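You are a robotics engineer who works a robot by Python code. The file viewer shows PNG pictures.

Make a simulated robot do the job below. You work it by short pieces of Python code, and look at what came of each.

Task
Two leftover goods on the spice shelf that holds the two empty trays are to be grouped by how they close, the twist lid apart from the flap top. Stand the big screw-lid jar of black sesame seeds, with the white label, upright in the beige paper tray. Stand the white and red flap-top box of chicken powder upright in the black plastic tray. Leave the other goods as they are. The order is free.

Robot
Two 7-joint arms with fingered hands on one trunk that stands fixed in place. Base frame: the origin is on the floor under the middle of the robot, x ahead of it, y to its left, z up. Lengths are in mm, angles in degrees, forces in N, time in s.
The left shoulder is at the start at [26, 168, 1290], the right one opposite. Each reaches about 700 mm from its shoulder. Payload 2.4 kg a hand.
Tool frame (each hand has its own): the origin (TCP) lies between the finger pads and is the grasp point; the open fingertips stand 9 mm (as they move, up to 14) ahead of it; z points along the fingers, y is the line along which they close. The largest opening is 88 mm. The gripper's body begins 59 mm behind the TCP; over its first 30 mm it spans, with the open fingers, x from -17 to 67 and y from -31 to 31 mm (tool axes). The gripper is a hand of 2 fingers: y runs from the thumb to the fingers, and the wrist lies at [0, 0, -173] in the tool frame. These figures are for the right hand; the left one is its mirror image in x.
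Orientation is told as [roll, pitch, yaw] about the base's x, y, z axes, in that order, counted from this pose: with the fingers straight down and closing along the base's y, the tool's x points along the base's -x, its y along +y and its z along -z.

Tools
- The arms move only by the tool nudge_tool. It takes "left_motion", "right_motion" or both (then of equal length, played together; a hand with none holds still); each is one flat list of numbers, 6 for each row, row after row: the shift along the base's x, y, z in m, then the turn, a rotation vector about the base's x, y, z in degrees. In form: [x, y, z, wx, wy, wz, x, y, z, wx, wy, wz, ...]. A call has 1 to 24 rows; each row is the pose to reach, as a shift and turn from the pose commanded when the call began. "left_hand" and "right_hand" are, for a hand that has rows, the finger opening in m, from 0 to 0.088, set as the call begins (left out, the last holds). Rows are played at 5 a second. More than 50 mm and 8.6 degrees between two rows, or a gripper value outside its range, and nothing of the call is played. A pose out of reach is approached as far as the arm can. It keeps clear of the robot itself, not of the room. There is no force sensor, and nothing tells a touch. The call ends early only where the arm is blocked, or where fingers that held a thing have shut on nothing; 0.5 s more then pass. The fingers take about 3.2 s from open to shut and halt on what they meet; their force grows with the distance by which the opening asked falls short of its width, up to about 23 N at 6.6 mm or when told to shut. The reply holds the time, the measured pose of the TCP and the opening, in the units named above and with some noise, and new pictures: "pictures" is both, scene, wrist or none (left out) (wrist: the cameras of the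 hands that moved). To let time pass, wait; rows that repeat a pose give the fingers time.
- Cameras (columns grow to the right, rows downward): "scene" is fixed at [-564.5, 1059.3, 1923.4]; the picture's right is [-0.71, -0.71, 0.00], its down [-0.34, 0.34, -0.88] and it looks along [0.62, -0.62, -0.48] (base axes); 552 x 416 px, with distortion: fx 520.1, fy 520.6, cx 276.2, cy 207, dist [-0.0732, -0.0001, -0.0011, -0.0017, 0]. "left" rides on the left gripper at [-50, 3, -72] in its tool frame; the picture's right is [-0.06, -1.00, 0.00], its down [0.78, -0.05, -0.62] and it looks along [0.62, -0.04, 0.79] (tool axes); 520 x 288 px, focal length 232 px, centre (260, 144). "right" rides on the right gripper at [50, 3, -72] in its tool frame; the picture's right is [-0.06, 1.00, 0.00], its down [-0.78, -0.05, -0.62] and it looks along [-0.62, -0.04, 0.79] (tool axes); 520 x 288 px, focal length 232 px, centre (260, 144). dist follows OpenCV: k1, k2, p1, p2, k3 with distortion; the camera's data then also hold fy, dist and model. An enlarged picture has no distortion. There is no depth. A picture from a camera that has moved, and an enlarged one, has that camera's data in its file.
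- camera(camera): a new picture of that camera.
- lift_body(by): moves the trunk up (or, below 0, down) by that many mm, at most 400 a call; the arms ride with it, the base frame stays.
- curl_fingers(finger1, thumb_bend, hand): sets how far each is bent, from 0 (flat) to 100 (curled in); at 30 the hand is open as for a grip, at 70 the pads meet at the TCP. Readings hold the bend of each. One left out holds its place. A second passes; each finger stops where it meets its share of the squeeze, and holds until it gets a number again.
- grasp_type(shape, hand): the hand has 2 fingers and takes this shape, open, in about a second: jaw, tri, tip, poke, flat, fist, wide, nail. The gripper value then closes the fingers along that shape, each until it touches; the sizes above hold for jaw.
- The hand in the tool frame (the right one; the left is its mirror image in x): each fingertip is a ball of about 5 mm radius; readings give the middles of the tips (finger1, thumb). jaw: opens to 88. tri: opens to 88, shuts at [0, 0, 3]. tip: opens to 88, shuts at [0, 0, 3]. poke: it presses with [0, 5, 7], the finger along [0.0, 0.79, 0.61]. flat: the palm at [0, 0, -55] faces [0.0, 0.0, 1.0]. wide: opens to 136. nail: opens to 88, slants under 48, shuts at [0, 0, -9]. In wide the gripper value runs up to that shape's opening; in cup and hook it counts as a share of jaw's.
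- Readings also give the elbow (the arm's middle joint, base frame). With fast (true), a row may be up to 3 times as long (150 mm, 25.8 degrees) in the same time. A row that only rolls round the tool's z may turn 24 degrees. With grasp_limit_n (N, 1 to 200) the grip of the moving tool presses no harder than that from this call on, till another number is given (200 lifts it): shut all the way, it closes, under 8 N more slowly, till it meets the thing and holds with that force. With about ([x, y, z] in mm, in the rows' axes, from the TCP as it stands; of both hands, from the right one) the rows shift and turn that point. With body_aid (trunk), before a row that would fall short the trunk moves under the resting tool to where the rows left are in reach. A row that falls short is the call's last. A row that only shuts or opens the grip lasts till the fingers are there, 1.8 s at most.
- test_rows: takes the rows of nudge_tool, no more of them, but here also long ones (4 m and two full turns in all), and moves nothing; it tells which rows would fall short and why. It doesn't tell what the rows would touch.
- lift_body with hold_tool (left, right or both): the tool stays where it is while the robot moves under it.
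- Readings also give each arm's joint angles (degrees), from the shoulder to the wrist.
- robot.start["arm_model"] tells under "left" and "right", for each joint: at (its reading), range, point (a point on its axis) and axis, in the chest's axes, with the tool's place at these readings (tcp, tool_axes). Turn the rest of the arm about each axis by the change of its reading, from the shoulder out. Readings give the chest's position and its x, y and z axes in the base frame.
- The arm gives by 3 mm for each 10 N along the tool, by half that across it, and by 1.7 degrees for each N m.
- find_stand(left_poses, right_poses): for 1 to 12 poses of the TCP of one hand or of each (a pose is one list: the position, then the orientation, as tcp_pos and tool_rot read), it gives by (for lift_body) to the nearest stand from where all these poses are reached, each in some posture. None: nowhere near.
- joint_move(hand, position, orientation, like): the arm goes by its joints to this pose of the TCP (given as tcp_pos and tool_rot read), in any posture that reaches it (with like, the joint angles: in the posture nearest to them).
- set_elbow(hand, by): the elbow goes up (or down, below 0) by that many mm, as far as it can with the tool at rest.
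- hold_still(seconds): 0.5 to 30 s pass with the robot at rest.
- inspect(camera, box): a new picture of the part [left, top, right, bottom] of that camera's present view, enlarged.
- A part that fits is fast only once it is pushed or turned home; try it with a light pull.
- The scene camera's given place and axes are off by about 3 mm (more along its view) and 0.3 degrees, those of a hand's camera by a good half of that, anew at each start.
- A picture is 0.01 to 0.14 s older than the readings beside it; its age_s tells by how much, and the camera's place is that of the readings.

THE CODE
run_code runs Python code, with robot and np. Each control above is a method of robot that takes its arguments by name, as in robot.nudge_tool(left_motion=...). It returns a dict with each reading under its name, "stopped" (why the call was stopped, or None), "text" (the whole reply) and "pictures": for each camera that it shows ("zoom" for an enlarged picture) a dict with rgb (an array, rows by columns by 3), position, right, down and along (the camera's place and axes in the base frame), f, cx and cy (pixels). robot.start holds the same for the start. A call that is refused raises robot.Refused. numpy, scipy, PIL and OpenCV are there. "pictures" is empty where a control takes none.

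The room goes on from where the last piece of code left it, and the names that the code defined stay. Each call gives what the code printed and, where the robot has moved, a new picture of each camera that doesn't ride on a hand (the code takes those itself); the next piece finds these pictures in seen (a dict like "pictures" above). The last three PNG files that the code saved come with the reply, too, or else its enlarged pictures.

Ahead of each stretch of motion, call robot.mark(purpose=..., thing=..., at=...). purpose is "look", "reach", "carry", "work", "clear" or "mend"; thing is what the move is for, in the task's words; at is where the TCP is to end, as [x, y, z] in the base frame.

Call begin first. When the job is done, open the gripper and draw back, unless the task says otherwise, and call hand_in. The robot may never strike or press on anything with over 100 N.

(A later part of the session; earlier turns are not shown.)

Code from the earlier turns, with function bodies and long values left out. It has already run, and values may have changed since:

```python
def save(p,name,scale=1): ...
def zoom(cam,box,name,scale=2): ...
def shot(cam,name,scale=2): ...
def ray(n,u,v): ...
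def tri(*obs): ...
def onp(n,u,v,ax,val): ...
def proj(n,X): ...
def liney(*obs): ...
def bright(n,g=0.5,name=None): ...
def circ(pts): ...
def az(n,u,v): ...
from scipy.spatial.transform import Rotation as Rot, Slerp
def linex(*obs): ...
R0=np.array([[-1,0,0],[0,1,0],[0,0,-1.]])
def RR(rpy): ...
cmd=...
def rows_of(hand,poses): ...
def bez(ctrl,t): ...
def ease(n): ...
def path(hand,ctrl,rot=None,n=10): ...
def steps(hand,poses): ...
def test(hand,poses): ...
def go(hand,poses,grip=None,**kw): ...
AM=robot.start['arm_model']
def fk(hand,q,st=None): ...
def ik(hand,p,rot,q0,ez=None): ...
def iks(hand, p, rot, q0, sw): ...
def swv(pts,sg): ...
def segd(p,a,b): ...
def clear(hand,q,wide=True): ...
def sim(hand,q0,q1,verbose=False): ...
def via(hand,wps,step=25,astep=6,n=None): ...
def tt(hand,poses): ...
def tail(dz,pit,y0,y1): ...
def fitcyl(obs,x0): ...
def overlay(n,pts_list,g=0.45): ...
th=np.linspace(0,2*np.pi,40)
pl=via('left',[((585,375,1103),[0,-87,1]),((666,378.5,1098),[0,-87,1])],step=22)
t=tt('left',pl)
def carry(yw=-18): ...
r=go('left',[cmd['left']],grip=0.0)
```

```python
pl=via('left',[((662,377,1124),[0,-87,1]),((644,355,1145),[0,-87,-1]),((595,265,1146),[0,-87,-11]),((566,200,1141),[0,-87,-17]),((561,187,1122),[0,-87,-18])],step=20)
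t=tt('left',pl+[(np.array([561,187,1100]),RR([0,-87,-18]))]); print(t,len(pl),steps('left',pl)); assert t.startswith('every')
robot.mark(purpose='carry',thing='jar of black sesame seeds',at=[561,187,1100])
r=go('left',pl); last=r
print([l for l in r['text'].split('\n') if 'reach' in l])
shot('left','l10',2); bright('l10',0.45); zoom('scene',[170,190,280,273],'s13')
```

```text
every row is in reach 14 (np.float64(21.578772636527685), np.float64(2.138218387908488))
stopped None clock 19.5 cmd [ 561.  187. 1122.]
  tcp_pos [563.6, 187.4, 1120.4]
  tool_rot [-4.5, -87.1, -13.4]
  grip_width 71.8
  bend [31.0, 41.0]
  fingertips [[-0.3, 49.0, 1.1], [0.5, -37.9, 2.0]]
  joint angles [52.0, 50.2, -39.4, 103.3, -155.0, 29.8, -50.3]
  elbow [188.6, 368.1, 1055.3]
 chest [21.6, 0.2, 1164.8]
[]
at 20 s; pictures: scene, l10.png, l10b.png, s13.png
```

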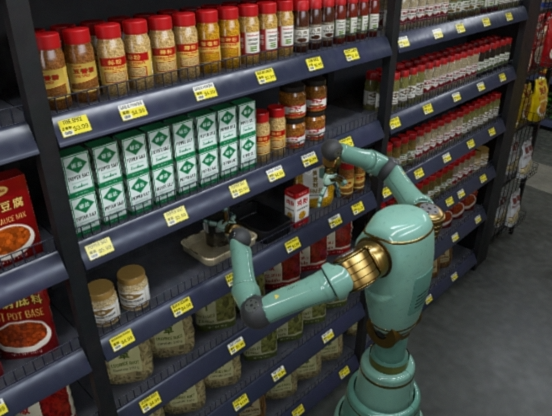

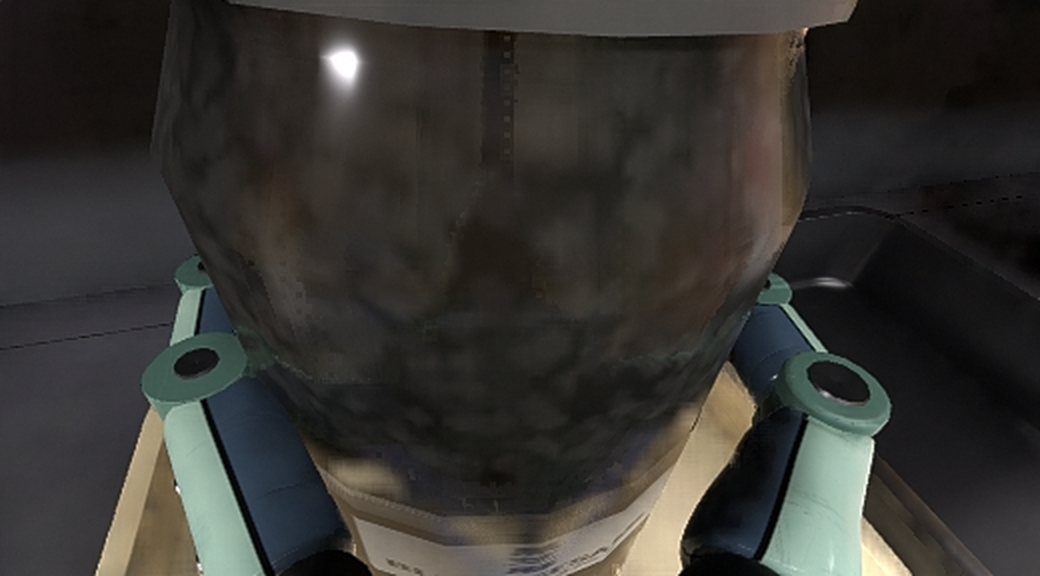

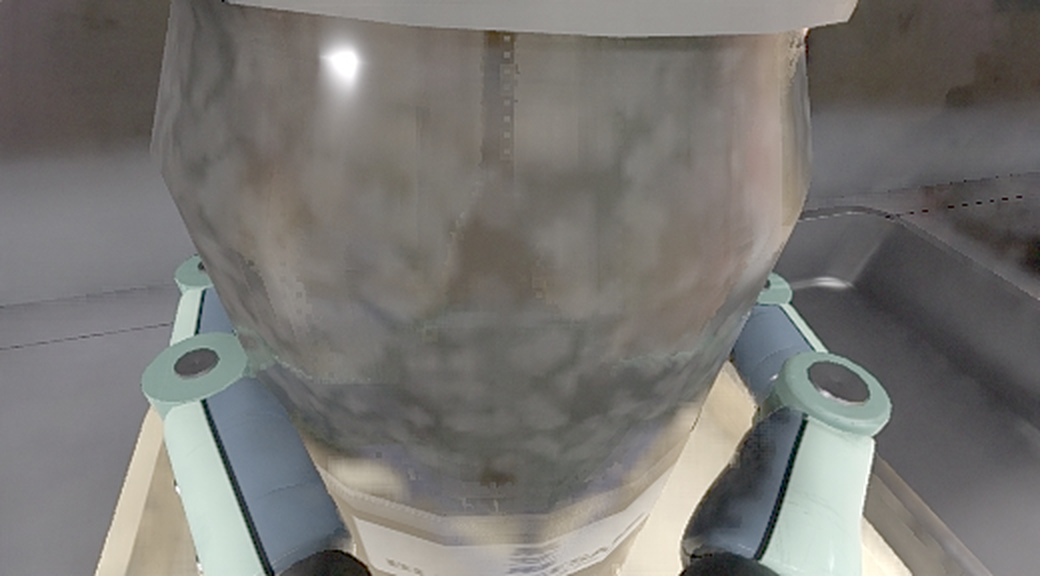

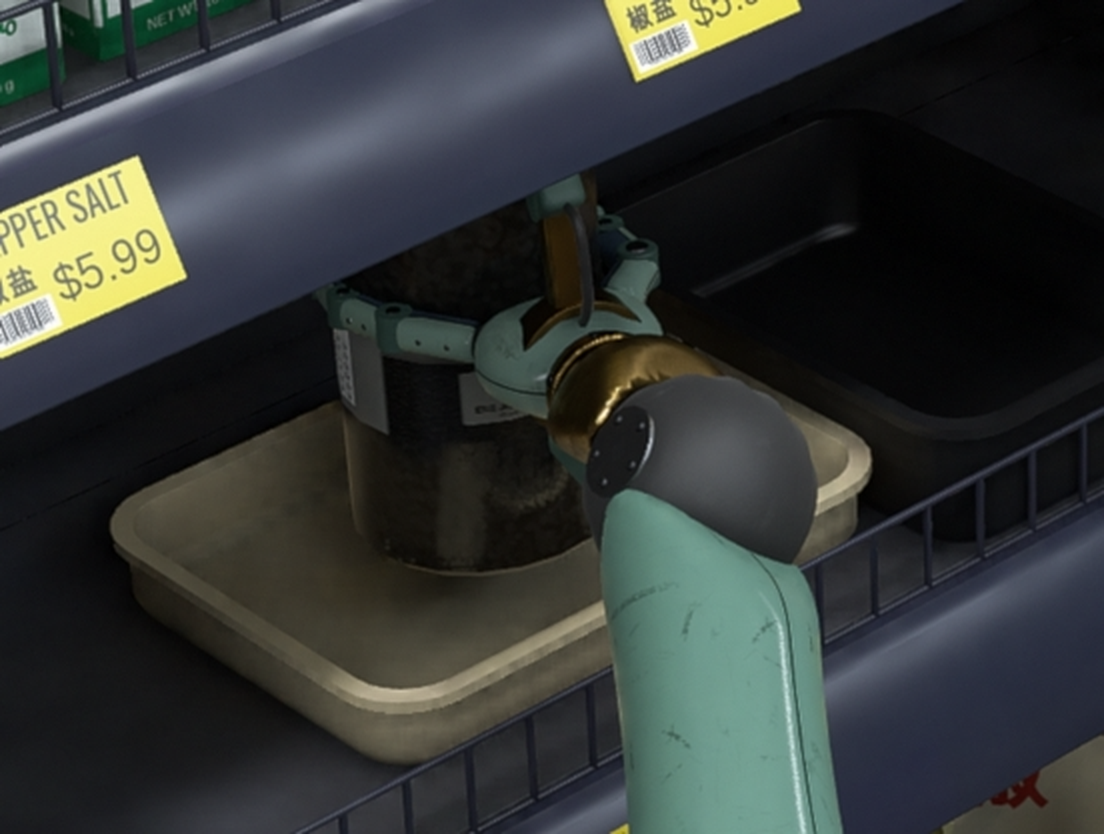

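```python
ro=RR([0,-87,-18])
robot.mark(purpose='carry',thing='jar of black sesame seeds',at=[561,187,1099])
r=go('left',[(np.array([561,187,z]),ro) for z in (1113,1105,1101,1099)]); last=r
print([l for l in r['text'].split('\n') if 'reach' in l])
shot('left','l11',2); zoom('scene',[170,190,280,273],'s14')
overlay('s14',[np.c_[563+41*np.cos(th),193+41*np.sin(th),th*0+1003]],0.7)
```

```text
stopped None clock 20.7 cmd [ 561.  187. 1099.]
  tcp_pos [560.9, 187.1, 1100.1]
  tool_rot [1.3, -87.4, -19.1]
  grip_width 70.8
  bend [30.0, 41.0]
  fingertips [[0.2, 49.9, 0.4], [-0.6, -36.7, 3.3]]
  joint angles [45.5, 46.8, -33.7, 102.5, -155.1, 28.5, -56.1]
  elbow [182.5, 354.4, 1035.6]
 chest [19.9, 0.9, 1165.4]
[]
at 21 s; pictures: scene, l11.png, s14.png, s14o.png
```

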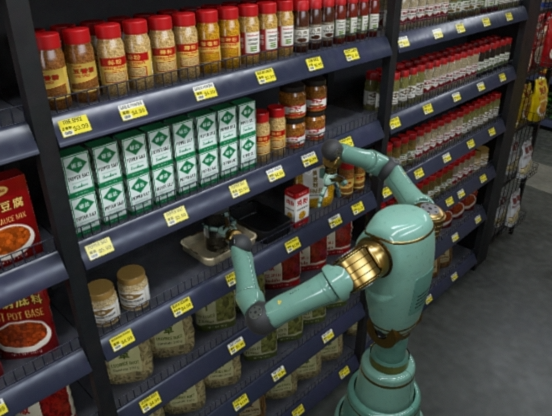

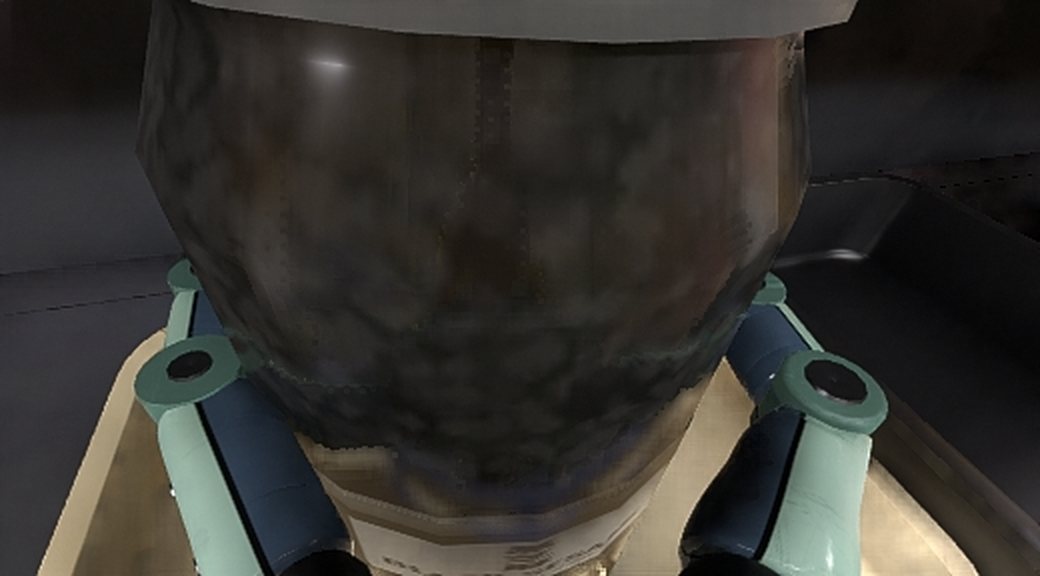

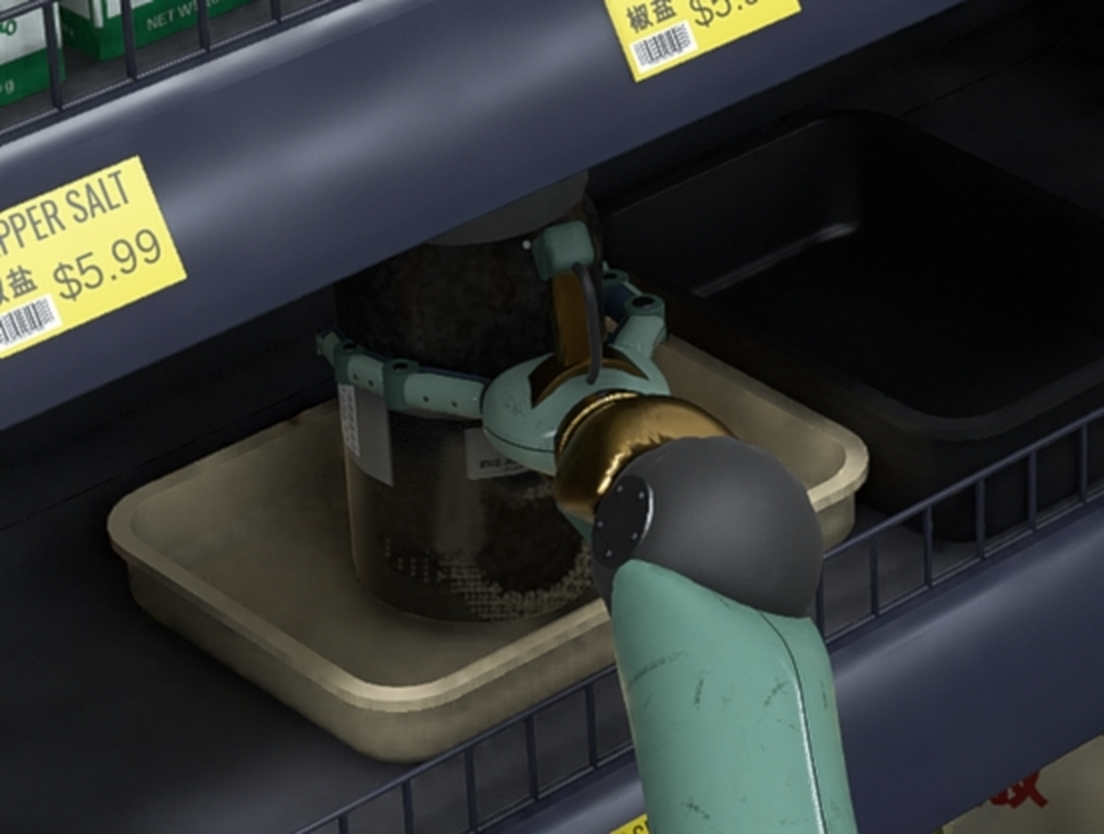

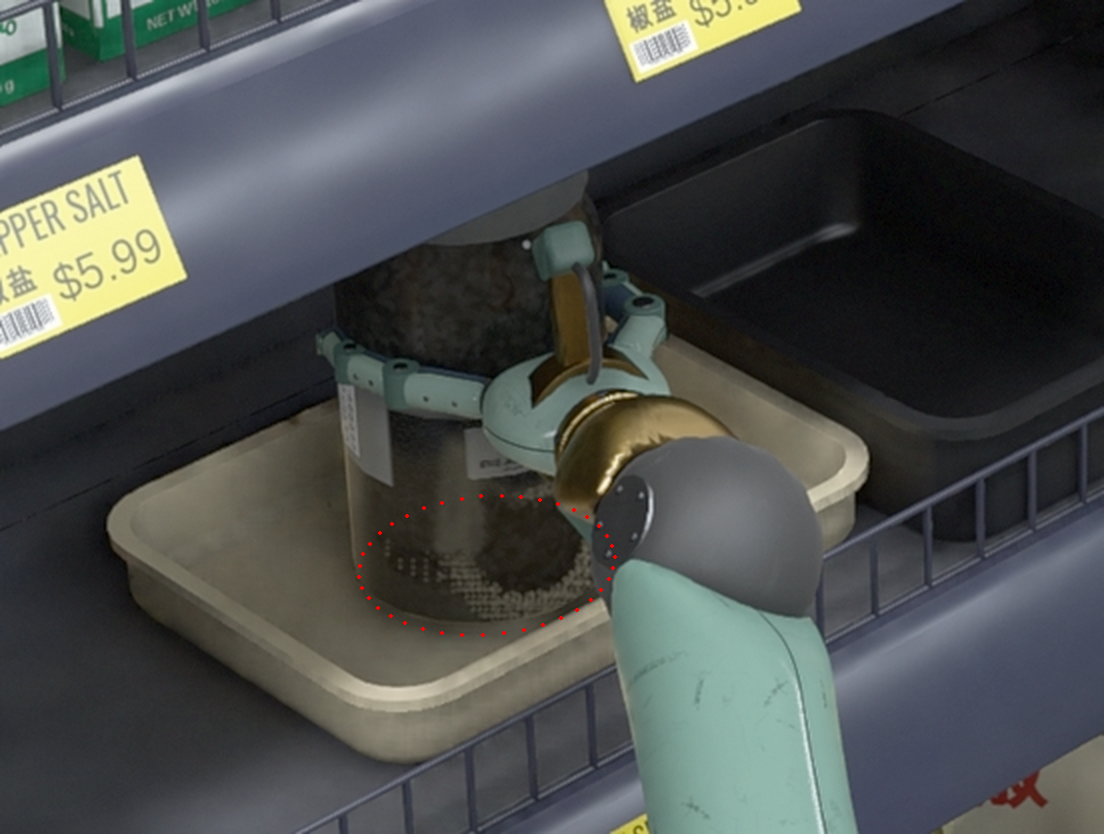

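```python
robot.mark(purpose='clear',thing='jar of black sesame seeds',at=[561,187,1099])
r=go('left',[cmd['left']],grip=0.125); last=r
shot('left','l12',2); zoom('scene',[170,190,280,273],'s15')
FL=Rot.from_euler('x',180,degrees=True)
def rng(hand,qq):
    g=np.array(AM[hand]['range']); return round(min((qq-g[:,0]).min(),(g[:,1]-qq).min()))
def wrap(qq): return (qq+180)%360-180
for name,hand,ro,seeds in [('R below','right',RR([0,-87,0]),[[20,20,0,110,70,30,60]]),('R top','right',Rot.from_euler('y',3,degrees=True)*FL*RR([0,-90,0]),[[20,20,0,110,70,30,-100]]),('L top','left',RR([0,-87,0]),[[40,20,-40,110,-70,-40,-110]])]:
    for sw in (25,50,75):
        for p in [(420,-97,1080),(490,-97,1078),(520,22,1138),(520,22,1080)]:
            qq,el,er=iks(hand,np.array(p),ro,np.array(seeds[0],float),sw); qq=wrap(qq); print(name,sw,p,qq,el,round(er,1),rng(hand,qq))
```

```text
stopped None clock 22.3 cmd [ 561.  187. 1099.]
  tcp_pos [561.7, 186.4, 1097.4]
  tool_rot [-2.8, -87.1, -15.1]
  grip_width 123.8
  bend [4.0, 0.0]
  fingertips [[0.4, 67.0, -7.4], [0.0, -68.5, -8.9]]
  joint angles [45.1, 46.7, -33.6, 102.6, -155.5, 28.6, -55.8]
  elbow [183.4, 354.3, 1032.7]
 chest [20.4, 1.2, 1165.4]
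R below 25 (420, -97, 1080) [ 19.4  18.5 -30.6 138.9 155.2  70.  126.3] [ 129.2 -240.1  919.8] 0.0 5
R below 25 (490, -97, 1078) [ 28.1  15.6 -27.8 122.2 159.7  61.4 126.5] [ 166.9 -227.8  934.1] 0.0 4
R below 25 (520, 22, 1138) [ 47.9  -2.7 -40.2 103.8 150.7  72.  130.2] [ 238.4 -136.8  985.8] 0.0 13
R below 25 (520, 22, 1080) [ 40.9   0.1 -43.2 101.5 144.9  65.2 137.6] [ 215.3 -149.2  961.1] 0.0 19
R below 50 (420, -97, 1080) [ 35.6  36.  -48.9 138.9 156.1  80.  148.9] [ 173.1 -309.6  977.8] 0.0 5
R below 50 (490, -97, 1078) [ 42.1  32.4 -47.1 122.2 160.7  69.2 149.9] [ 198.9 -295.4  988.5] 0.0 3
R below 50 (520, 22, 1138) [ 62.1   9.8 -57.5 103.8 160.7  80.4 149.3] [ 273.9 -190.5 1035. ] 0.0 3
R below 50 (520, 22, 1080) [ 55.7  11.5 -61.5 101.5 153.8  75.5 155.8] [ 256.4 -197.9 1008.4] 0.0 10
R below 75 (420, -97, 1080) [ 62.5  46.4 -77.7 138.9 160.9  88.9 171.4] [ 215.  -344.7 1062.4] 0.0 1
R below 75 (490, -97, 1078) [ 65.4  42.8 -75.  122.2 164.7  76.  172.4] [ 229.8 -331.7 1067.8] 0.0 -1
R below 75 (520, 22, 1138) [ 80.   17.  -78.1 103.8 172.9  85.1 169.2] [ 296.2 -220.6 1106.8] 0.0 -9
R below 75 (520, 22, 1080) [ 73.9  17.3 -82.9 101.5 165.3  82.6 174.9] [ 287.7 -221.7 1077.4] 0.0 -3
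R top 25 (420, -97, 1080) [ 19.4  18.5 -30.6 138.9 155.2  70.  -53.7] [ 129.1 -240.1  919.7] 0.0 5
R top 25 (490, -97, 1078) [ 28.1  15.6 -27.8 122.2 159.7  61.4 -53.5] [ 166.9 -227.8  934.1] 0.0 4
R top 25 (520, 22, 1138) [ 47.9  -2.7 -40.2 103.8 150.6  72.  -49.8] [ 238.4 -136.8  985.7] 0.0 13
R top 25 (520, 22, 1080) [ 40.9   0.1 -43.2 101.5 144.9  65.2 -42.4] [ 215.3 -149.1  961. ] 0.0 19
R top 50 (420, -97, 1080) [ 35.6  36.  -48.9 138.9 156.1  80.  -31. ] [ 173.1 -309.6  977.8] 0.0 5
R top 50 (490, -97, 1078) [ 42.1  32.4 -47.1 122.2 160.7  69.2 -30.1] [ 198.9 -295.4  988.5] 0.0 3
R top 50 (520, 22, 1138) [ 62.1   9.8 -57.5 103.8 160.7  80.4 -30.7] [ 273.9 -190.4 1035. ] 0.0 3
R top 50 (520, 22, 1080) [ 55.7  11.5 -61.5 101.5 153.8  75.5 -24.2] [ 256.4 -197.8 1008.4] 0.0 10
R top 75 (420, -97, 1080) [ 62.5  46.4 -77.7 138.9 160.8  88.9  -8.6] [ 215.1 -344.6 1062.4] 0.0 3
R top 75 (490, -97, 1078) [ 65.4  42.8 -75.  122.2 164.7  76.   -7.6] [ 229.8 -331.6 1067.7] 0.0 -1
R top 75 (520, 22, 1138) [ 80.   16.9 -78.1 103.8 172.9  85.1 -10.8] [ 296.3 -220.6 1106.7] 0.0 -9
R top 75 (520, 22, 1080) [ 73.9  17.3 -82.9 101.5 165.3  82.6  -5.1] [ 287.7 -221.7 1077.4] 0.0 -1
L top 25 (420, -97, 1080) [ 36.9  -8.4 -60.1 109.  -48.5 -83.1 140.3] [191.6 105.1 950.8] 0.0 15
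L top 25 (490, -97, 1078) [ 42.6 -10.  -52.3  94.3 -44.  -71.7 143.6] [213.9 100.  970.7] 0.0 13
L top 25 (520, 22, 1138) [ 45.5   3.2 -35.7 109.9 -23.9 -71.  126.8] [232.9 167.4 977.2] 0.0 26
L top 25 (520, 22, 1080) [ 37.9   5.8 -38.2 107.6 -30.  -63.2 133.8] [205.9 178.5 952.7] 0.0 29
L top 50 (420, -97, 1080) [ 54.9  -0.8 -74.3 109.  -34.9 -97.1 156. ] [ 251.   138.1 1001. ] 0.0 16
L top 50 (490, -97, 1078) [ 58.   -1.2 -68.6  94.3 -31.  -83.3 158.9] [ 260.8  136.8 1015. ] 0.0 13
L top 50 (520, 22, 1138) [ 59.5  17.3 -53.7 109.9 -15.9 -78.2 147.4] [ 264.   227.3 1028.9] 0.0 25
L top 50 (520, 22, 1080) [ 52.6  18.9 -57.2 107.6 -23.6 -72.6 153.8] [ 244.   233.8 1002.3] 0.0 18
L top 75 (420, -97, 1080) [  74.3    1.9  -90.2  109.   -17.2 -106.4  175.2] [ 291.7  149.6 1074.1] 0.0 -3
L top 75 (490, -97, 1078) [ 75.2   2.6 -86.7  94.3 -15.4 -90.8 176.3] [ 293.8  152.9 1079.6] 0.0 -4
L top 75 (520, 22, 1138) [ 78.6  25.7 -76.3 109.9  -6.  -82.3 168.4] [ 284.2  261.2 1104.2] 0.0 4
L top 75 (520, 22, 1080) [ 72.1  25.9 -80.6 107.6 -14.6 -79.5 174. ] [ 274.8  262.  1074.7] 0.0 -2
at 22 s; pictures: scene, l12.png, s15.png
```

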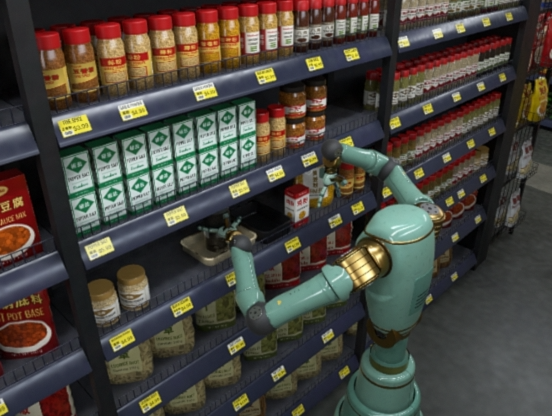

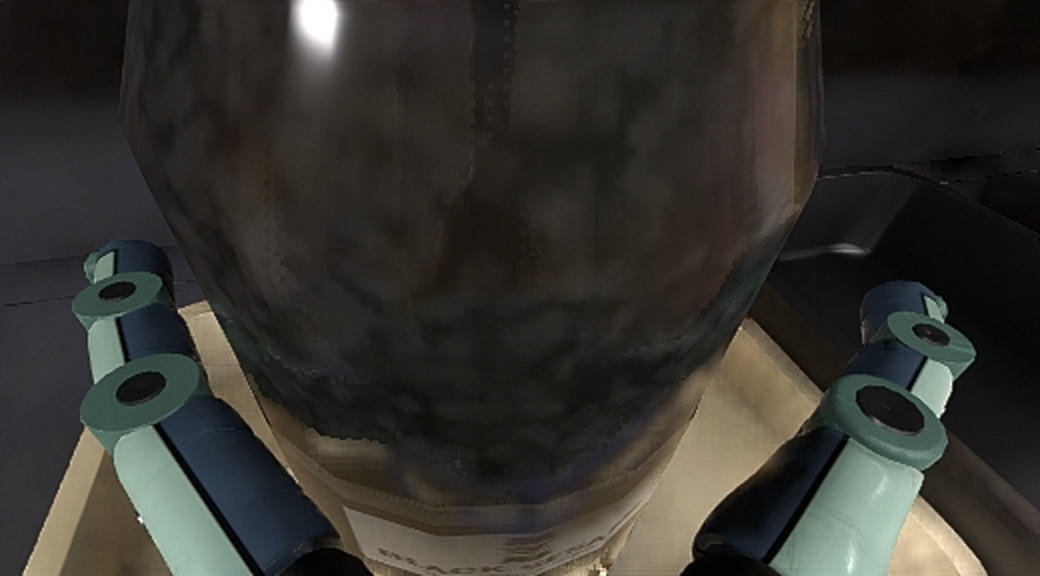

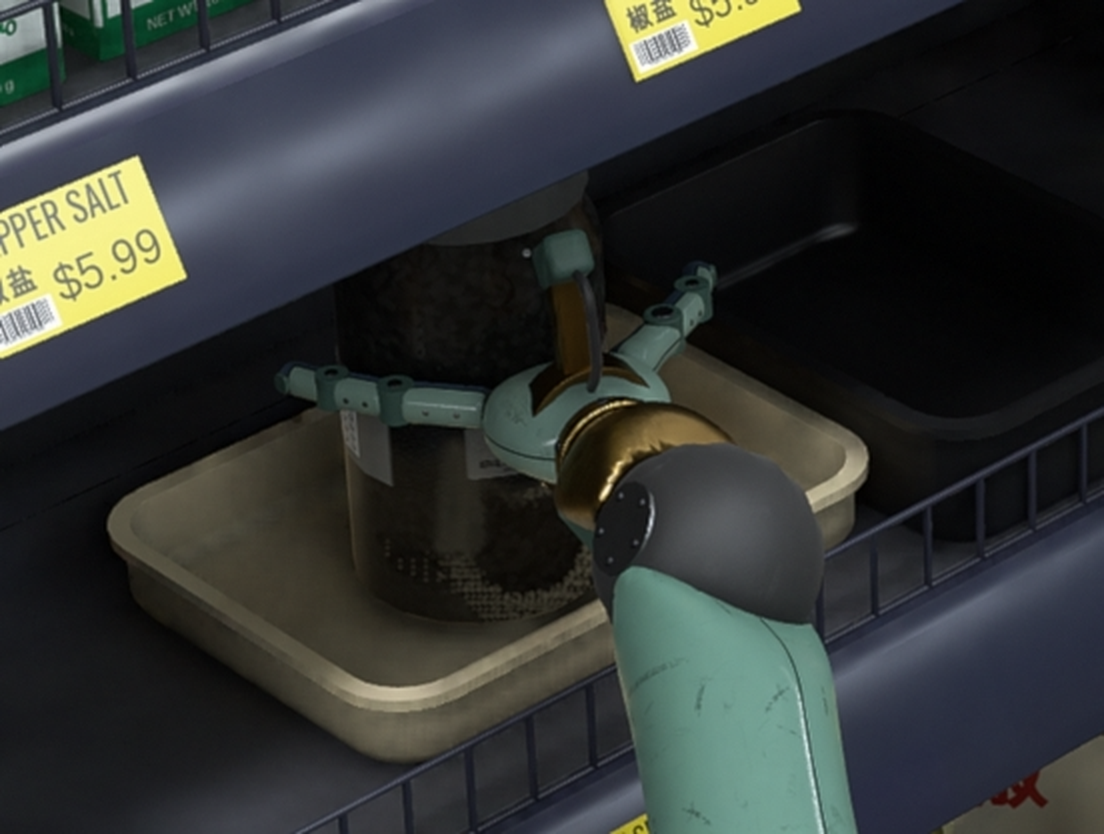

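```python
pl=via('left',[((485,214,1103),[0,-87,-18]),((410,245,1108),[0,-84,-18])],step=28)
t=tt('left',pl); print(t,len(pl),steps('left',pl)); assert t.startswith('every')
robot.mark(purpose='clear',thing='jar of black sesame seeds',at=[410,245,1108])
r=go('left',pl); last=r
print([l for l in r['text'].split('\n') if 'reach' in l or 'right' in l])
for uv in [(117,470),(113,585),(160,595)]: print('block',onp('s7',*uv,1,-78)-[344.5,-93,1149.7],onp('s7',*uv,1,-73)-[344.5,-93,1149.7])
zoom('scene',[175,170,325,283],'s16');bright('s16',0.55)
shot('right','r4',2)
```

```text
every row is in reach 7 (np.float64(27.023262935115106), np.float64(1.3162163505301918))
stopped None clock 24.1 cmd [ 410.  245. 1108.]
  tcp_pos [411.3, 243.0, 1107.3]
  tool_rot [-1.0, -84.1, -17.3]
  grip_width 123.8
  bend [4.0, 0.0]
  fingertips [[0.4, 67.0, -7.4], [0.0, -68.5, -8.9]]
  joint angles [-9.8, 64.7, 17.5, 135.5, -142.9, 30.3, -55.3]
  elbow [40.0, 412.8, 1051.8]
 chest [18.8, 1.1, 1164.4]
['right_tcp_pos: [345.9, -95.2, 1150.1]', 'right_tool_rot: [-0.2, 0.1, 0.1]', 'right_grip_width: 88.2', 'right_shape: jaw', 'right_bend: [30.0, 30.0]', 'right_fingertips: [[0.3, 48.5, 4.0], [-0.3, -50.4, 3.0]]', 'right_joint angles: [103.1, 35.9, -66.6, 107.3, 107.1, -114.8, -13.3]', 'right_elbow: [263.8, -306.6, 1213.0]']
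block [ 34.7  15.  101.3] [ 30.6  20.  104.2]
block [34.4 15.  68.9] [30.2 20.  72. ]
block [18.7 15.  71.4] [14.6 20.  74.5]
at 24 s; pictures: scene, s16.png, s16b.png, r4.png
```

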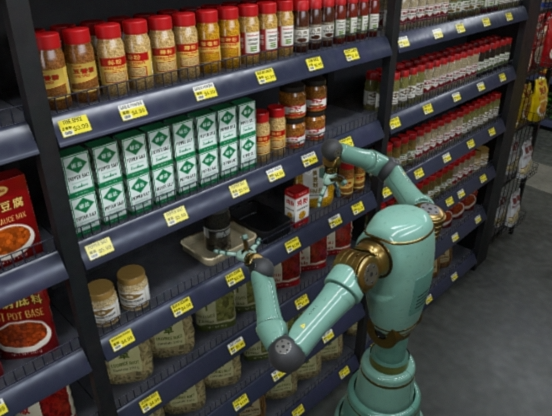

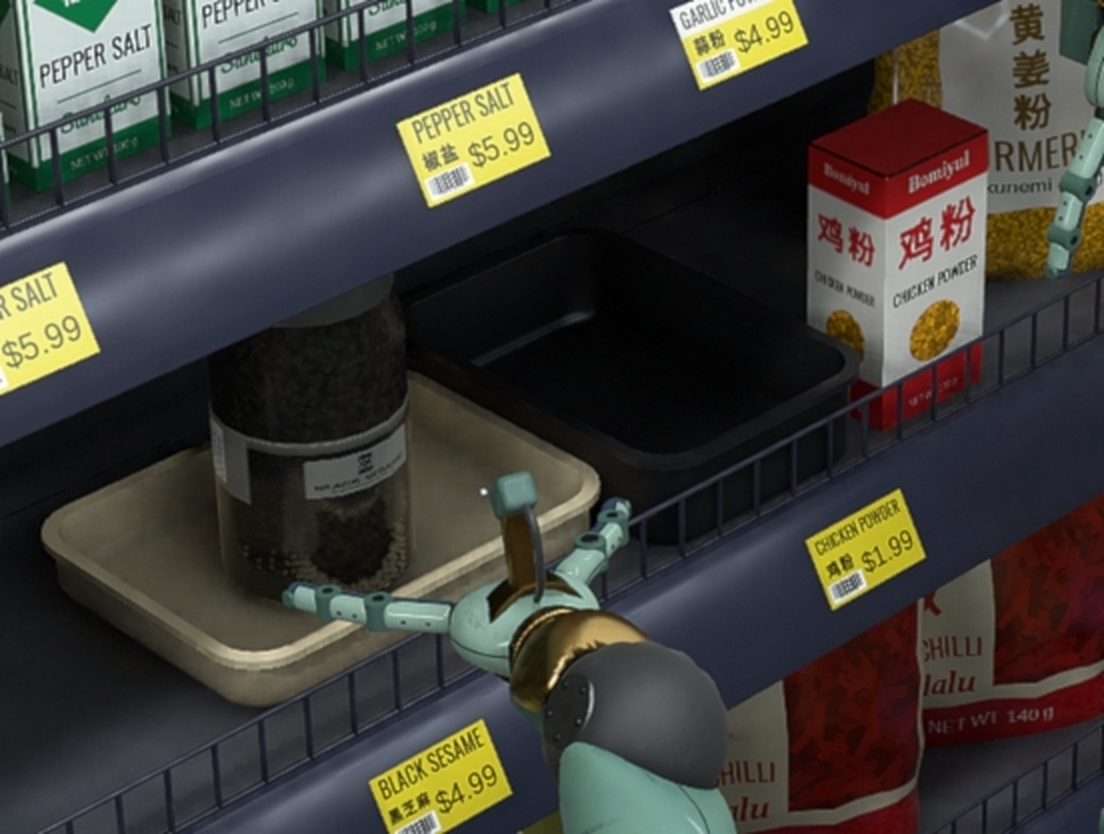

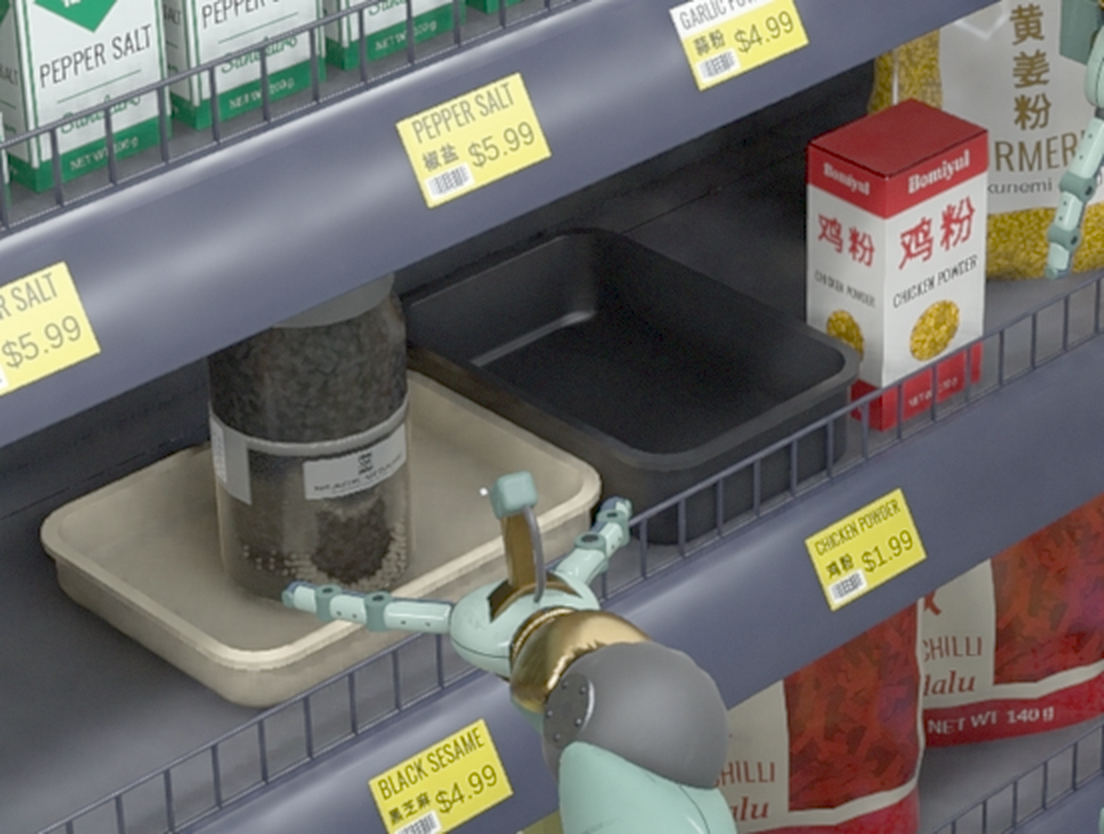

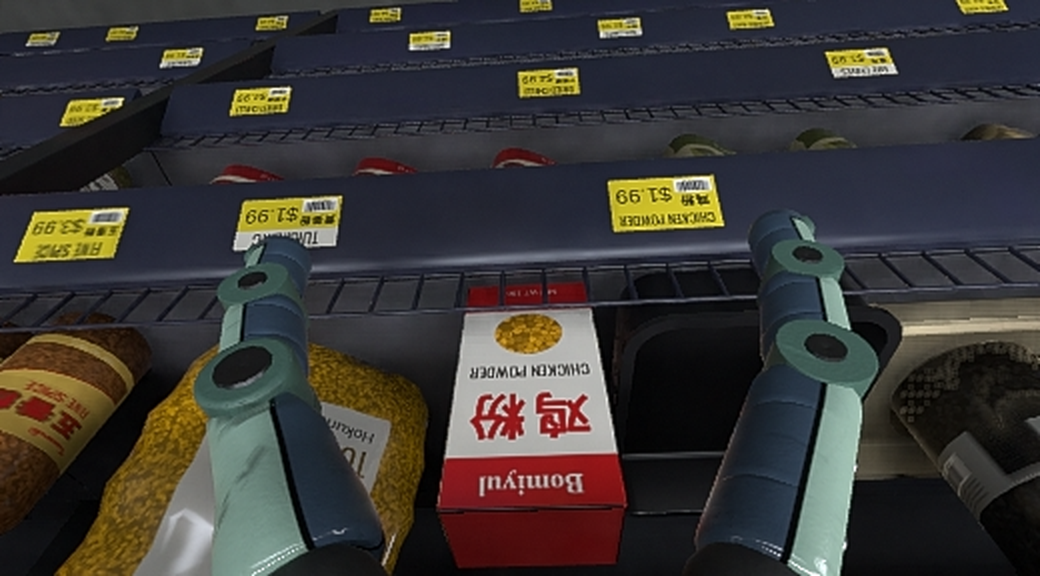

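```python
print(robot.test_rows(right_motion=[0]*6)['text'])
print(tri(('s16',886,171),('r4',625,506)),tri(('s16',988,129),('r4',440,511)),tri(('s16',809,144),('r4',616,562)),tri(('s16',912,99),('r4',458,568)))
def RT(pitch,roll,yaw=0):
    # pitch: 0 fingers down .. -90 ahead; roll about tool z
    return Rot.from_euler('z',yaw,degrees=True)*Rot.from_euler('y',pitch,degrees=True)*Rot.from_euler('z',-roll,degrees=True)
RB=RT(-88,180)
p0=cmd['right'][0]
tailB=[(np.array(p,float),RB) for p in [(486,-97.3,1082),(490,-97.3,1142),(511,22,1142),(511,22,1084),(420,22,1090)]]
def cand(kind,n,end=(425,-97.3,1086)):
    out=[]
    w=np.ones(n); w[0]=w[-1]=0.7; U=np.cumsum(w)/w.sum()
    for u in U:
        p=bez([p0,(365,-94,1095),end],u)
        if kind=='roll': ro=RT(-88*u,180*u)
        else:
            ax=RB.as_rotvec(); ax/=np.linalg.norm(ax)
            if ax[2]>0: ax=-ax
            ro=Rot.from_rotvec(ax*np.pi*u)
        out.append((p,ro))
    return out
for kind in ('roll','axis'):
    pl=cand(kind,24); print(kind,steps('right',pl)); print(tt('right',pl)); print(tt('right',cand(kind,19)+tailB))
    qq=np.array(last['right_joint angles'])
    for p,ro in pl[1::2]+tailB:
        qq,el,wr,er=ik('right',p,ro,qq); print(p,qq,el,wr,clear('right',qq,False))
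```

```text
every row is in reach
right fingertips at the last pose, as now bent (base frame): [[344.0, -46.0, 1146.0], [344.0, -145.0, 1147.0]]
(array([ 465.9,  -64.3, 1136. ]), [1.5, 1.5]) (array([ 465.9, -132.8, 1134.4]), [0.1, 0.1]) (array([ 514.3,  -64.1, 1134.3]), [0.2, 0.2]) (array([ 513.1, -132.4, 1134.8]), [1.1, 1.1])
roll (np.float64(5.056354762037974), np.float64(8.561138291670947))
every row is in reach
every row is in reach
[ 347.7  -93.2 1142. ] [ 103.    37.4  -67.9  111.5  101.4 -111.1   -0.3] [ 260.  -311.6 1210.7] [ 328.5  -93.2 1314. ] (np.float64(40.7), 'palm')
[ 352.   -93.4 1133.5] [ 102.5   39.5  -68.8  117.5   94.8 -107.7   16.5] [ 255.3 -319.7 1207.6] [ 310.4  -93.4 1301.5] (np.float64(48.2), 'palm')
[ 356.8  -93.6 1125.8] [ 101.3   41.2  -69.5  123.2   87.3 -105.    33.6] [ 251.6 -326.3 1202.2] [ 293.6  -93.7 1286.9] (np.float64(56.0), 'palm')
[ 362.3  -93.9 1118.6] [  99.3   42.6  -70.   128.5   78.7 -103.3   50.8] [ 249.1 -331.4 1194.1] [ 278.5  -93.9 1270.1] (np.float64(64.0), 'palm')
[ 368.3  -94.2 1112.2] [  96.4   43.6  -70.3  133.2   69.  -102.5   67.7] [ 247.5 -335.2 1182.8] [ 265.4  -94.3 1251.4] (np.float64(71.9), 'palm')
[ 374.9  -94.6 1106.4] [  92.5   44.2  -70.6  137.2   58.  -102.4   83.9] [ 246.4 -337.6 1168.1] [ 254.6  -94.6 1230.9] (np.float64(79.7), 'palm')
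[ 382.   -95.  1101.3] [  87.6   44.6  -70.9  140.4   45.7 -102.5   99. ] [ 244.9 -339.  1149.9] [ 246.5  -95.  1209. ] (np.float64(82.0), 'cam')
[ 389.8  -95.4 1096.9] [  81.8   44.9  -71.4  142.5   32.3 -102.1  112.9] [ 241.7 -339.9 1129. ] [ 241.3  -95.4 1185.9] (np.float64(77.5), 'cam')
[ 398.1  -95.8 1093.1] [  75.5   45.1  -71.7  143.2   18.2 -100.3  126.1] [ 236.  -340.7 1106.3] [ 239.3  -95.8 1161.9] (np.float64(64.4), 'tip')
[ 407.   -96.3 1090. ] [ 68.8  45.2 -71.7 142.6   4.1 -96.8 139.2] [ 227.6 -341.2 1083.4] [ 240.6  -96.3 1137.4] (np.float64(52.5), 'tip')
[ 416.5  -96.8 1087.5] [ 62.2  45.2 -71.1 140.5  -9.3 -91.6 153.3] [ 217.2 -341.  1061.8] [ 245.3  -96.8 1112.8] (np.float64(47.4), 'tip')
[ 425.   -97.3 1086. ] [ 56.8  44.8 -70.1 137.7 -20.  -86.2 166.5] [ 207.9 -339.9 1045.1] [ 252.   -97.2 1092. ] (np.float64(49.6), 'tip')
[ 486.   -97.3 1082. ] [ 60.2  41.7 -68.8 123.  -17.  -75.1 168.1] [ 222.3 -328.4 1050.9] [ 313.   -97.2 1088. ] (np.float64(35.3), 'palm')
[ 490.   -97.3 1142. ] [ 68.3  40.9 -64.4 124.4  -5.9 -78.7 162. ] [ 238.8 -325.8 1079.5] [ 317.   -97.2 1148. ] (np.float64(9.6), 'cam')
[ 511.   22. 1142.] [ 73.2  15.3 -70.5 105.7 -12.5 -85.3 161.8] [ 288.3 -214.  1078.5] [ 338.    22.1 1148. ] (np.float64(11.8), 'cam')
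[ 511.   22. 1084.] [ 67.2  16.3 -75.3 103.5 -19.9 -82.  167.9] [ 276.3 -218.1 1050.4] [ 338.    22.1 1090. ] (np.float64(24.0), 'palm')
[ 420.   22. 1090.] [  63.5   16.9  -78.8  124.1  -24.9 -100.9  163.2] [ 267.5 -220.4 1034.2] [ 247.    22.1 1096. ] (np.float64(55.5), 'tip')
axis (np.float64(5.056354762037974), np.float64(7.69230769230771))
every row is in reach
every row is in reach
[ 347.7  -93.2 1142. ] [  99.4   40.4  -64.5  108.7  106.7 -107.1   -7.1] [ 254.2 -323.8 1197.5] [ 345.5 -120.4 1312.9] (np.float64(33.5), 'palm')
[ 352.   -93.4 1133.5] [ 94.8  46.6 -61.7 112.5 106.3 -97.    0.8] [ 237.5 -347.5 1180.3] [ 341.6 -150.7 1296.5] (np.float64(36.1), 'palm')
[ 356.8  -93.6 1125.8] [ 89.4  53.1 -59.3 117.1 104.8 -85.5   8.8] [ 216.4 -369.5 1164. ] [ 332.7 -176.9 1275.5] (np.float64(41.9), 'neck')
[ 362.3  -93.9 1118.6] [ 83.7  59.4 -57.6 122.2 101.8 -72.7  17.6] [ 192.1 -388.6 1150.6] [ 320.  -197.2 1250.9] (np.float64(51.1), 'neck')
[ 368.3  -94.2 1112.2] [ 77.7  65.2 -56.9 127.4  96.1 -58.9  28.7] [ 167.5 -403.5 1141.1] [ 304.7 -210.2 1223.9] (np.float64(66.0), 'palm')
[ 374.9  -94.6 1106.4] [ 71.5  69.6 -56.8 132.5  84.6 -45.8  44.9] [ 147.3 -413.  1133.8] [ 288.4 -214.8 1196. ] (np.float64(79.5), 'palm')
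[ 382.   -95.  1101.3] [ 61.8  70.9 -53.2 137.1  63.2 -37.9  69.5] [ 136.  -415.8 1119.7] [ 272.6 -210.9 1168.7] (np.float64(85.8), 'tip')
[ 389.8  -95.4 1096.9] [ 46.7  66.7 -43.2 140.7  37.9 -40.2  94.9] [ 133.6 -408.6 1086.5] [ 259.  -198.7 1143.7] (np.float64(88.0), 'tip')
[ 398.1  -95.8 1093.1] [ 34.7  57.4 -35.7 142.8  18.1 -49.  110.8] [ 135.5 -386.8 1038.8] [ 249.2 -179.1 1122.4] (np.float64(77.8), 'tip')
[ 407.   -96.3 1090. ] [ 28.3  45.5 -33.2 143.    2.1 -58.5 120. ] [ 138.5 -350.   991.1] [ 244.5 -153.6 1106.1] (np.float64(64.9), 'tip')
[ 416.5  -96.8 1087.5] [ 25.2  33.2 -33.5 141.  -12.7 -66.5 126.7] [ 141.6 -303.1  953.9] [ 245.8 -124.  1095.7] (np.float64(54.4), 'tip')
[ 425.   -97.3 1086. ] [ 24.4  23.3 -34.3 137.7 -24.4 -72.  132.3] [ 145.5 -260.3  933.5] [ 252.   -97.2 1092. ] (np.float64(49.6), 'tip')
[ 486.   -97.3 1082. ] [ 31.5  21.3 -32.9 123.  -21.  -63.8 133.9] [ 174.6 -251.8  946.6] [ 313.   -97.2 1088. ] (np.float64(35.3), 'palm')
[ 490.   -97.3 1142. ] [ 41.7  19.6 -31.1 124.4 -12.8 -73.1 128.1] [ 212.8 -244.8  973.6] [ 317.   -97.2 1148. ] (np.float64(9.6), 'cam')
[ 511.   22. 1142.] [ 49.8  -0.  -43.5 105.7 -28.6 -74.6 133.4] [ 242.8 -148.5  990.2] [ 338.   22. 1148.] (np.float64(11.8), 'cam')
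[ 511.   22. 1084.] [ 42.7   2.7 -46.7 103.5 -34.7 -68.1 140.7] [ 219.6 -160.5  964.8] [ 338.    22.1 1090. ] (np.float64(24.0), 'palm')
[ 420.   22. 1090.] [ 33.9   3.6 -53.1 124.1 -41.6 -81.7 134.7] [ 185.1 -162.5  937.5] [ 247.    22.1 1096. ] (np.float64(55.5), 'tip')
at 24 s; pictures: scene
```

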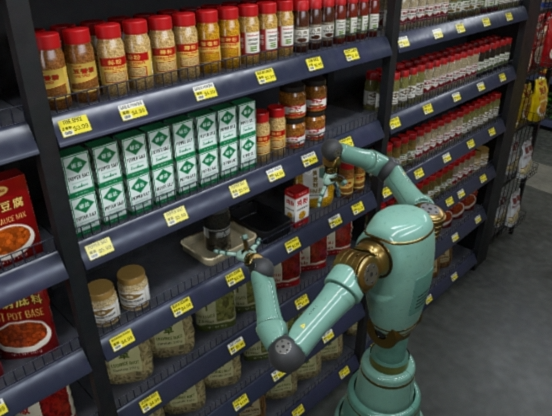

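```python
ax=RB.as_rotvec(); ax/=np.linalg.norm(ax)
if ax[2]>0: ax=-ax
w=np.ones(23); w[0]=w[-1]=0.6; U=np.cumsum(w)/w.sum()
pl=[(bez([p0,(384,-95,1095),(432,-97.8,1085)],u),Rot.from_rotvec(ax*np.radians(179.9)*u)) for u in U]
print(np.array(rows_of('right',pl)).reshape(-1,6)[-3:,3:],steps('right',pl))
qq=np.array(last['right_joint angles']); cl=[];j4=[]
for p,ro in pl:
    qq,el,wr,er=ik('right',p,ro,qq); cl.append(clear('right',qq,False)); j4.append(qq[3])
print(min(cl),max(j4))
t=tt('right',pl); print(t); assert t.startswith('every') and min(cl)[0]>20
robot.mark(purpose='reach',thing='box of chicken powder',at=[487,-97.8,1082])
r=go('right',pl); last=r
print([l for l in r['text'].split('\n') if 'reach' in l])
shot('right','r5',2); bright('r5',0.55); zoom('scene',[225,160,375,273],'s17')
```

```text
[[ 116.    -0.  -120.1]
 [ 121.6   -0.  -125.9]
 [ 125.    -0.  -129.4]] (np.float64(5.943590475083202), np.float64(8.103603603603625))
(np.float64(30.5), 'palm') 140.57913307357595
every row is in reach
stopped None clock 29.9 cmd [ 432.   -97.8 1085. ]
  tcp_pos [430.6, -99.8, 1087.1]
  tool_rot [3.8, 88.0, -175.9]
  grip_width 88.2
  bend [30.0, 30.0]
  fingertips [[0.3, 48.5, 4.0], [-0.3, -50.4, 3.0]]
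  joint angles [29.8, 30.5, -40.1, 137.6, -23.6, -74.8, 140.8]
  elbow [162.7, -289.2, 956.7]
 chest [18.7, 1.1, 1167.6]
[]
at 30 s; pictures: scene, r5.png, r5b.png, s17.png
```

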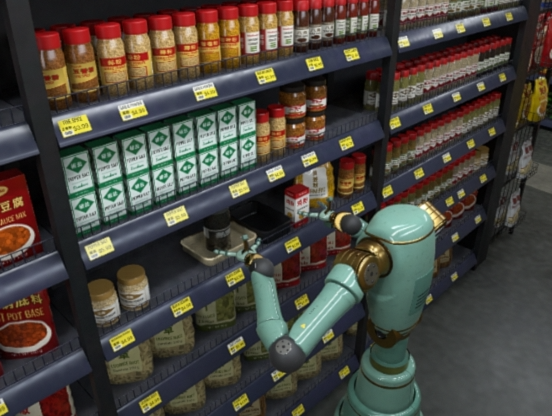

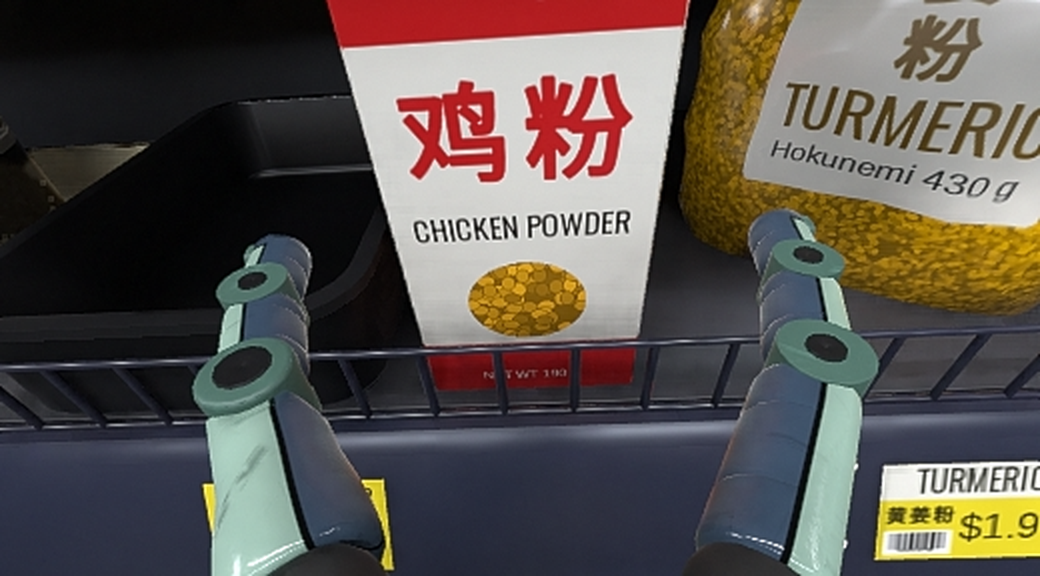

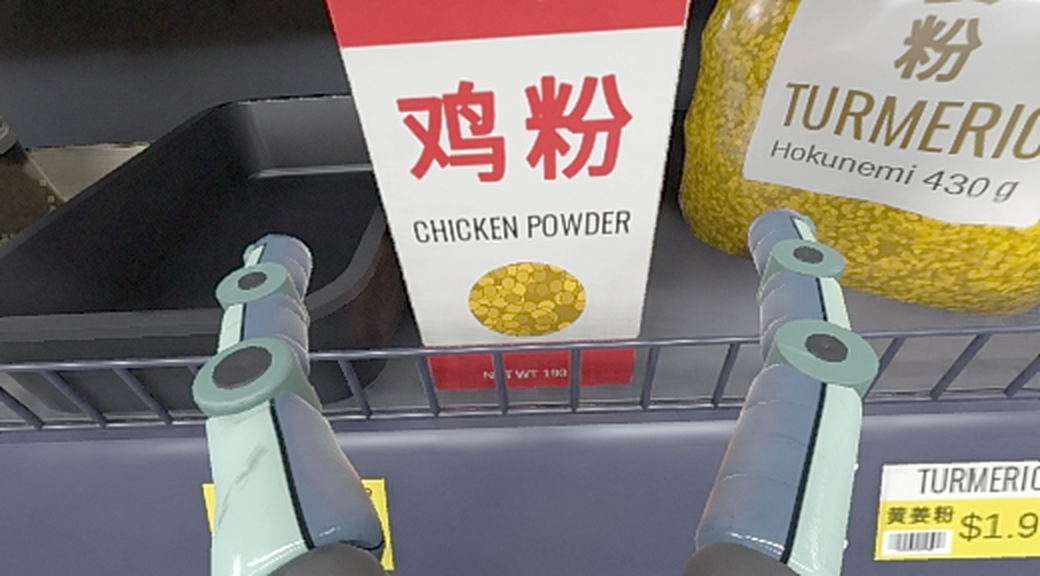

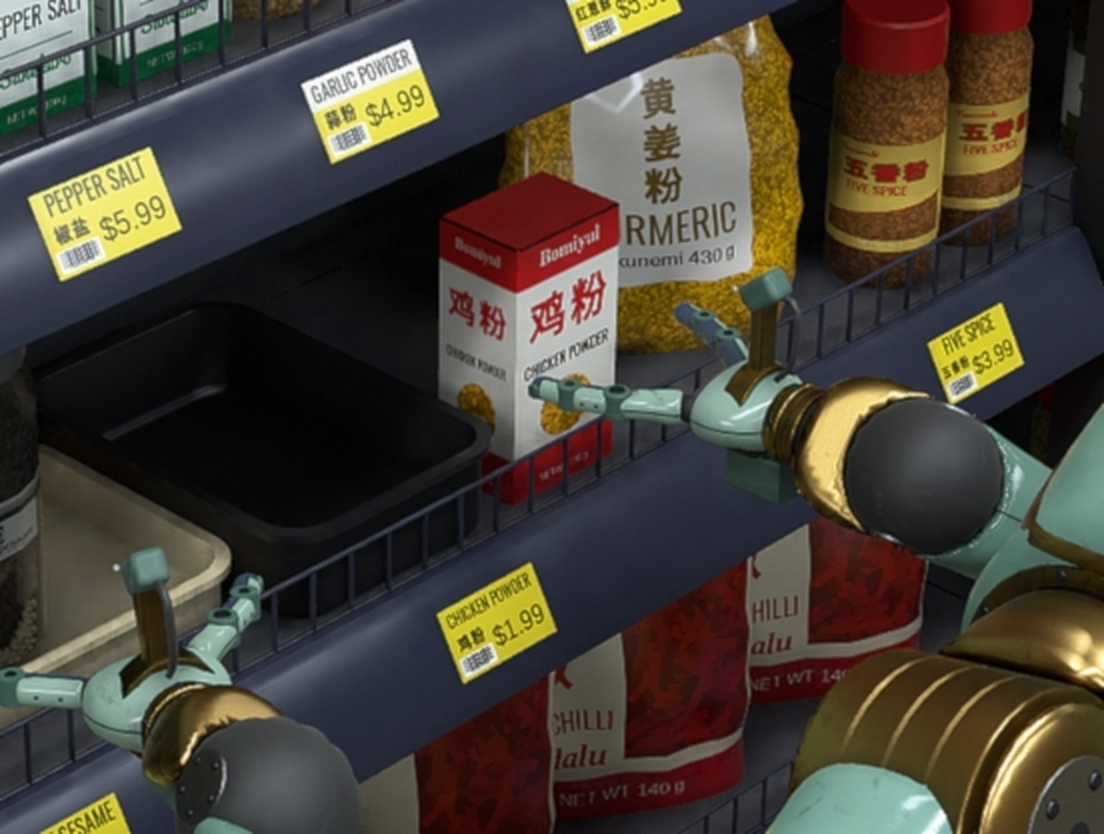

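```python
print(tri(('s17',517,292),('r5',340,47)),tri(('s17',617,247),('r5',686,27)),onp('r5',434,390,2,1000.5),onp('r5',632,384,2,1000.5))
def totool(hand,X,st=None):
    st=st or last
    return (RR(st[hand+'_tool_rot']).as_matrix()@R0).T@(X-np.array(st[hand+'_tcp_pos']))
def ontool(hand,n,u,v,x=0):
    c,d=ray(n,u,v); c2=totool(hand,c); d2=totool(hand,c+d)-c2; return c2+d2*(x-c2[0])/d2[0]
for uv in [(285,236),(312,265),(305,300),(309,340),(307,375),(320,400),(352,460),(382,525),(775,210),(748,240),(760,280),(758,330),(762,365),(745,390),(720,450),(697,515)]: print(uv,ontool('right','r5',*uv))
for uv in [(253,280),(241,366),(808,255),(824,347)]: print('disc',ontool('right','r5',*uv,x=8))
print('turmeric near', tri(('s17',621,284),('r5',790,195)), onp('r5',683,200,2,1025),onp('r5',745,255,2,1008))
```

```text
(array([ 465.7,  -64.4, 1115. ]), [1.1, 1.1]) (array([ 465.9, -133.8, 1113.6]), [2.3, 2.3]) [ 467.5  -63.2 1000.5] [ 467.  -135.5 1000.5]
(285, 236) [  0.  -48.5  11.3]
(312, 265) [  0.  -38.7   0.1]
(305, 300) [  0.  -36.2 -10.4]
(309, 340) [  0.  -32.  -20.3]
(307, 375) [  0.  -29.7 -27.4]
(320, 400) [  0.  -26.3 -32. ]
(352, 460) [  0.  -19.4 -41. ]
(382, 525) [  0.  -14.  -48.6]
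(775, 210) [-0.  51.3 10.9]
(748, 240) [ 0.  42.1  0.7]
(760, 280) [  0.   39.5 -11.1]
(758, 330) [  0.   34.6 -22.6]
(762, 365) [  0.   32.5 -29.2]
(745, 390) [  0.   28.8 -33.2]
(720, 450) [  0.   22.9 -41.5]
(697, 515) [  0.   18.2 -48.6]
disc [  8.  -39.7 -15. ]
disc [  8.  -33.1 -32.8]
disc [  8.   42.4 -15.9]
disc [  8.   35.6 -33.9]
turmeric near (array([ 524. , -203.7, 1042.7]), [1.0, 1.0]) [ 552.7 -172.3 1025. ] [ 530.7 -196.9 1008. ]
at 30 s; pictures: none, as the robot has not moved
```

```python
RB=cmd['right'][1]
robot.mark(purpose='reach',thing='box of chicken powder',at=[481,-99,1082])
pl=[(np.array(p,float),RB) for p in [(441,-97.8,1084),(458,-97.9,1082),(474,-98,1080.5),(482,-98,1080)]]
r=go('right',pl); last=r
shot('right','r6',2); zoom('scene',[255,165,345,233],'s18')
```

```text
stopped None clock 31.1 cmd [ 482.  -98. 1080.]
  tcp_pos [479.4, -100.9, 1079.4]
  tool_rot [4.3, 87.9, -175.5]
  grip_width 88.2
  bend [30.0, 30.0]
  fingertips [[0.3, 48.5, 4.0], [-0.3, -50.4, 3.0]]
  joint angles [34.5, 28.8, -39.1, 125.8, -20.9, -67.1, 142.2]
  elbow [180.0, -283.4, 963.5]
 chest [18.9, 1.3, 1165.5]
at 31 s; pictures: scene, r6.png, s18.png
```

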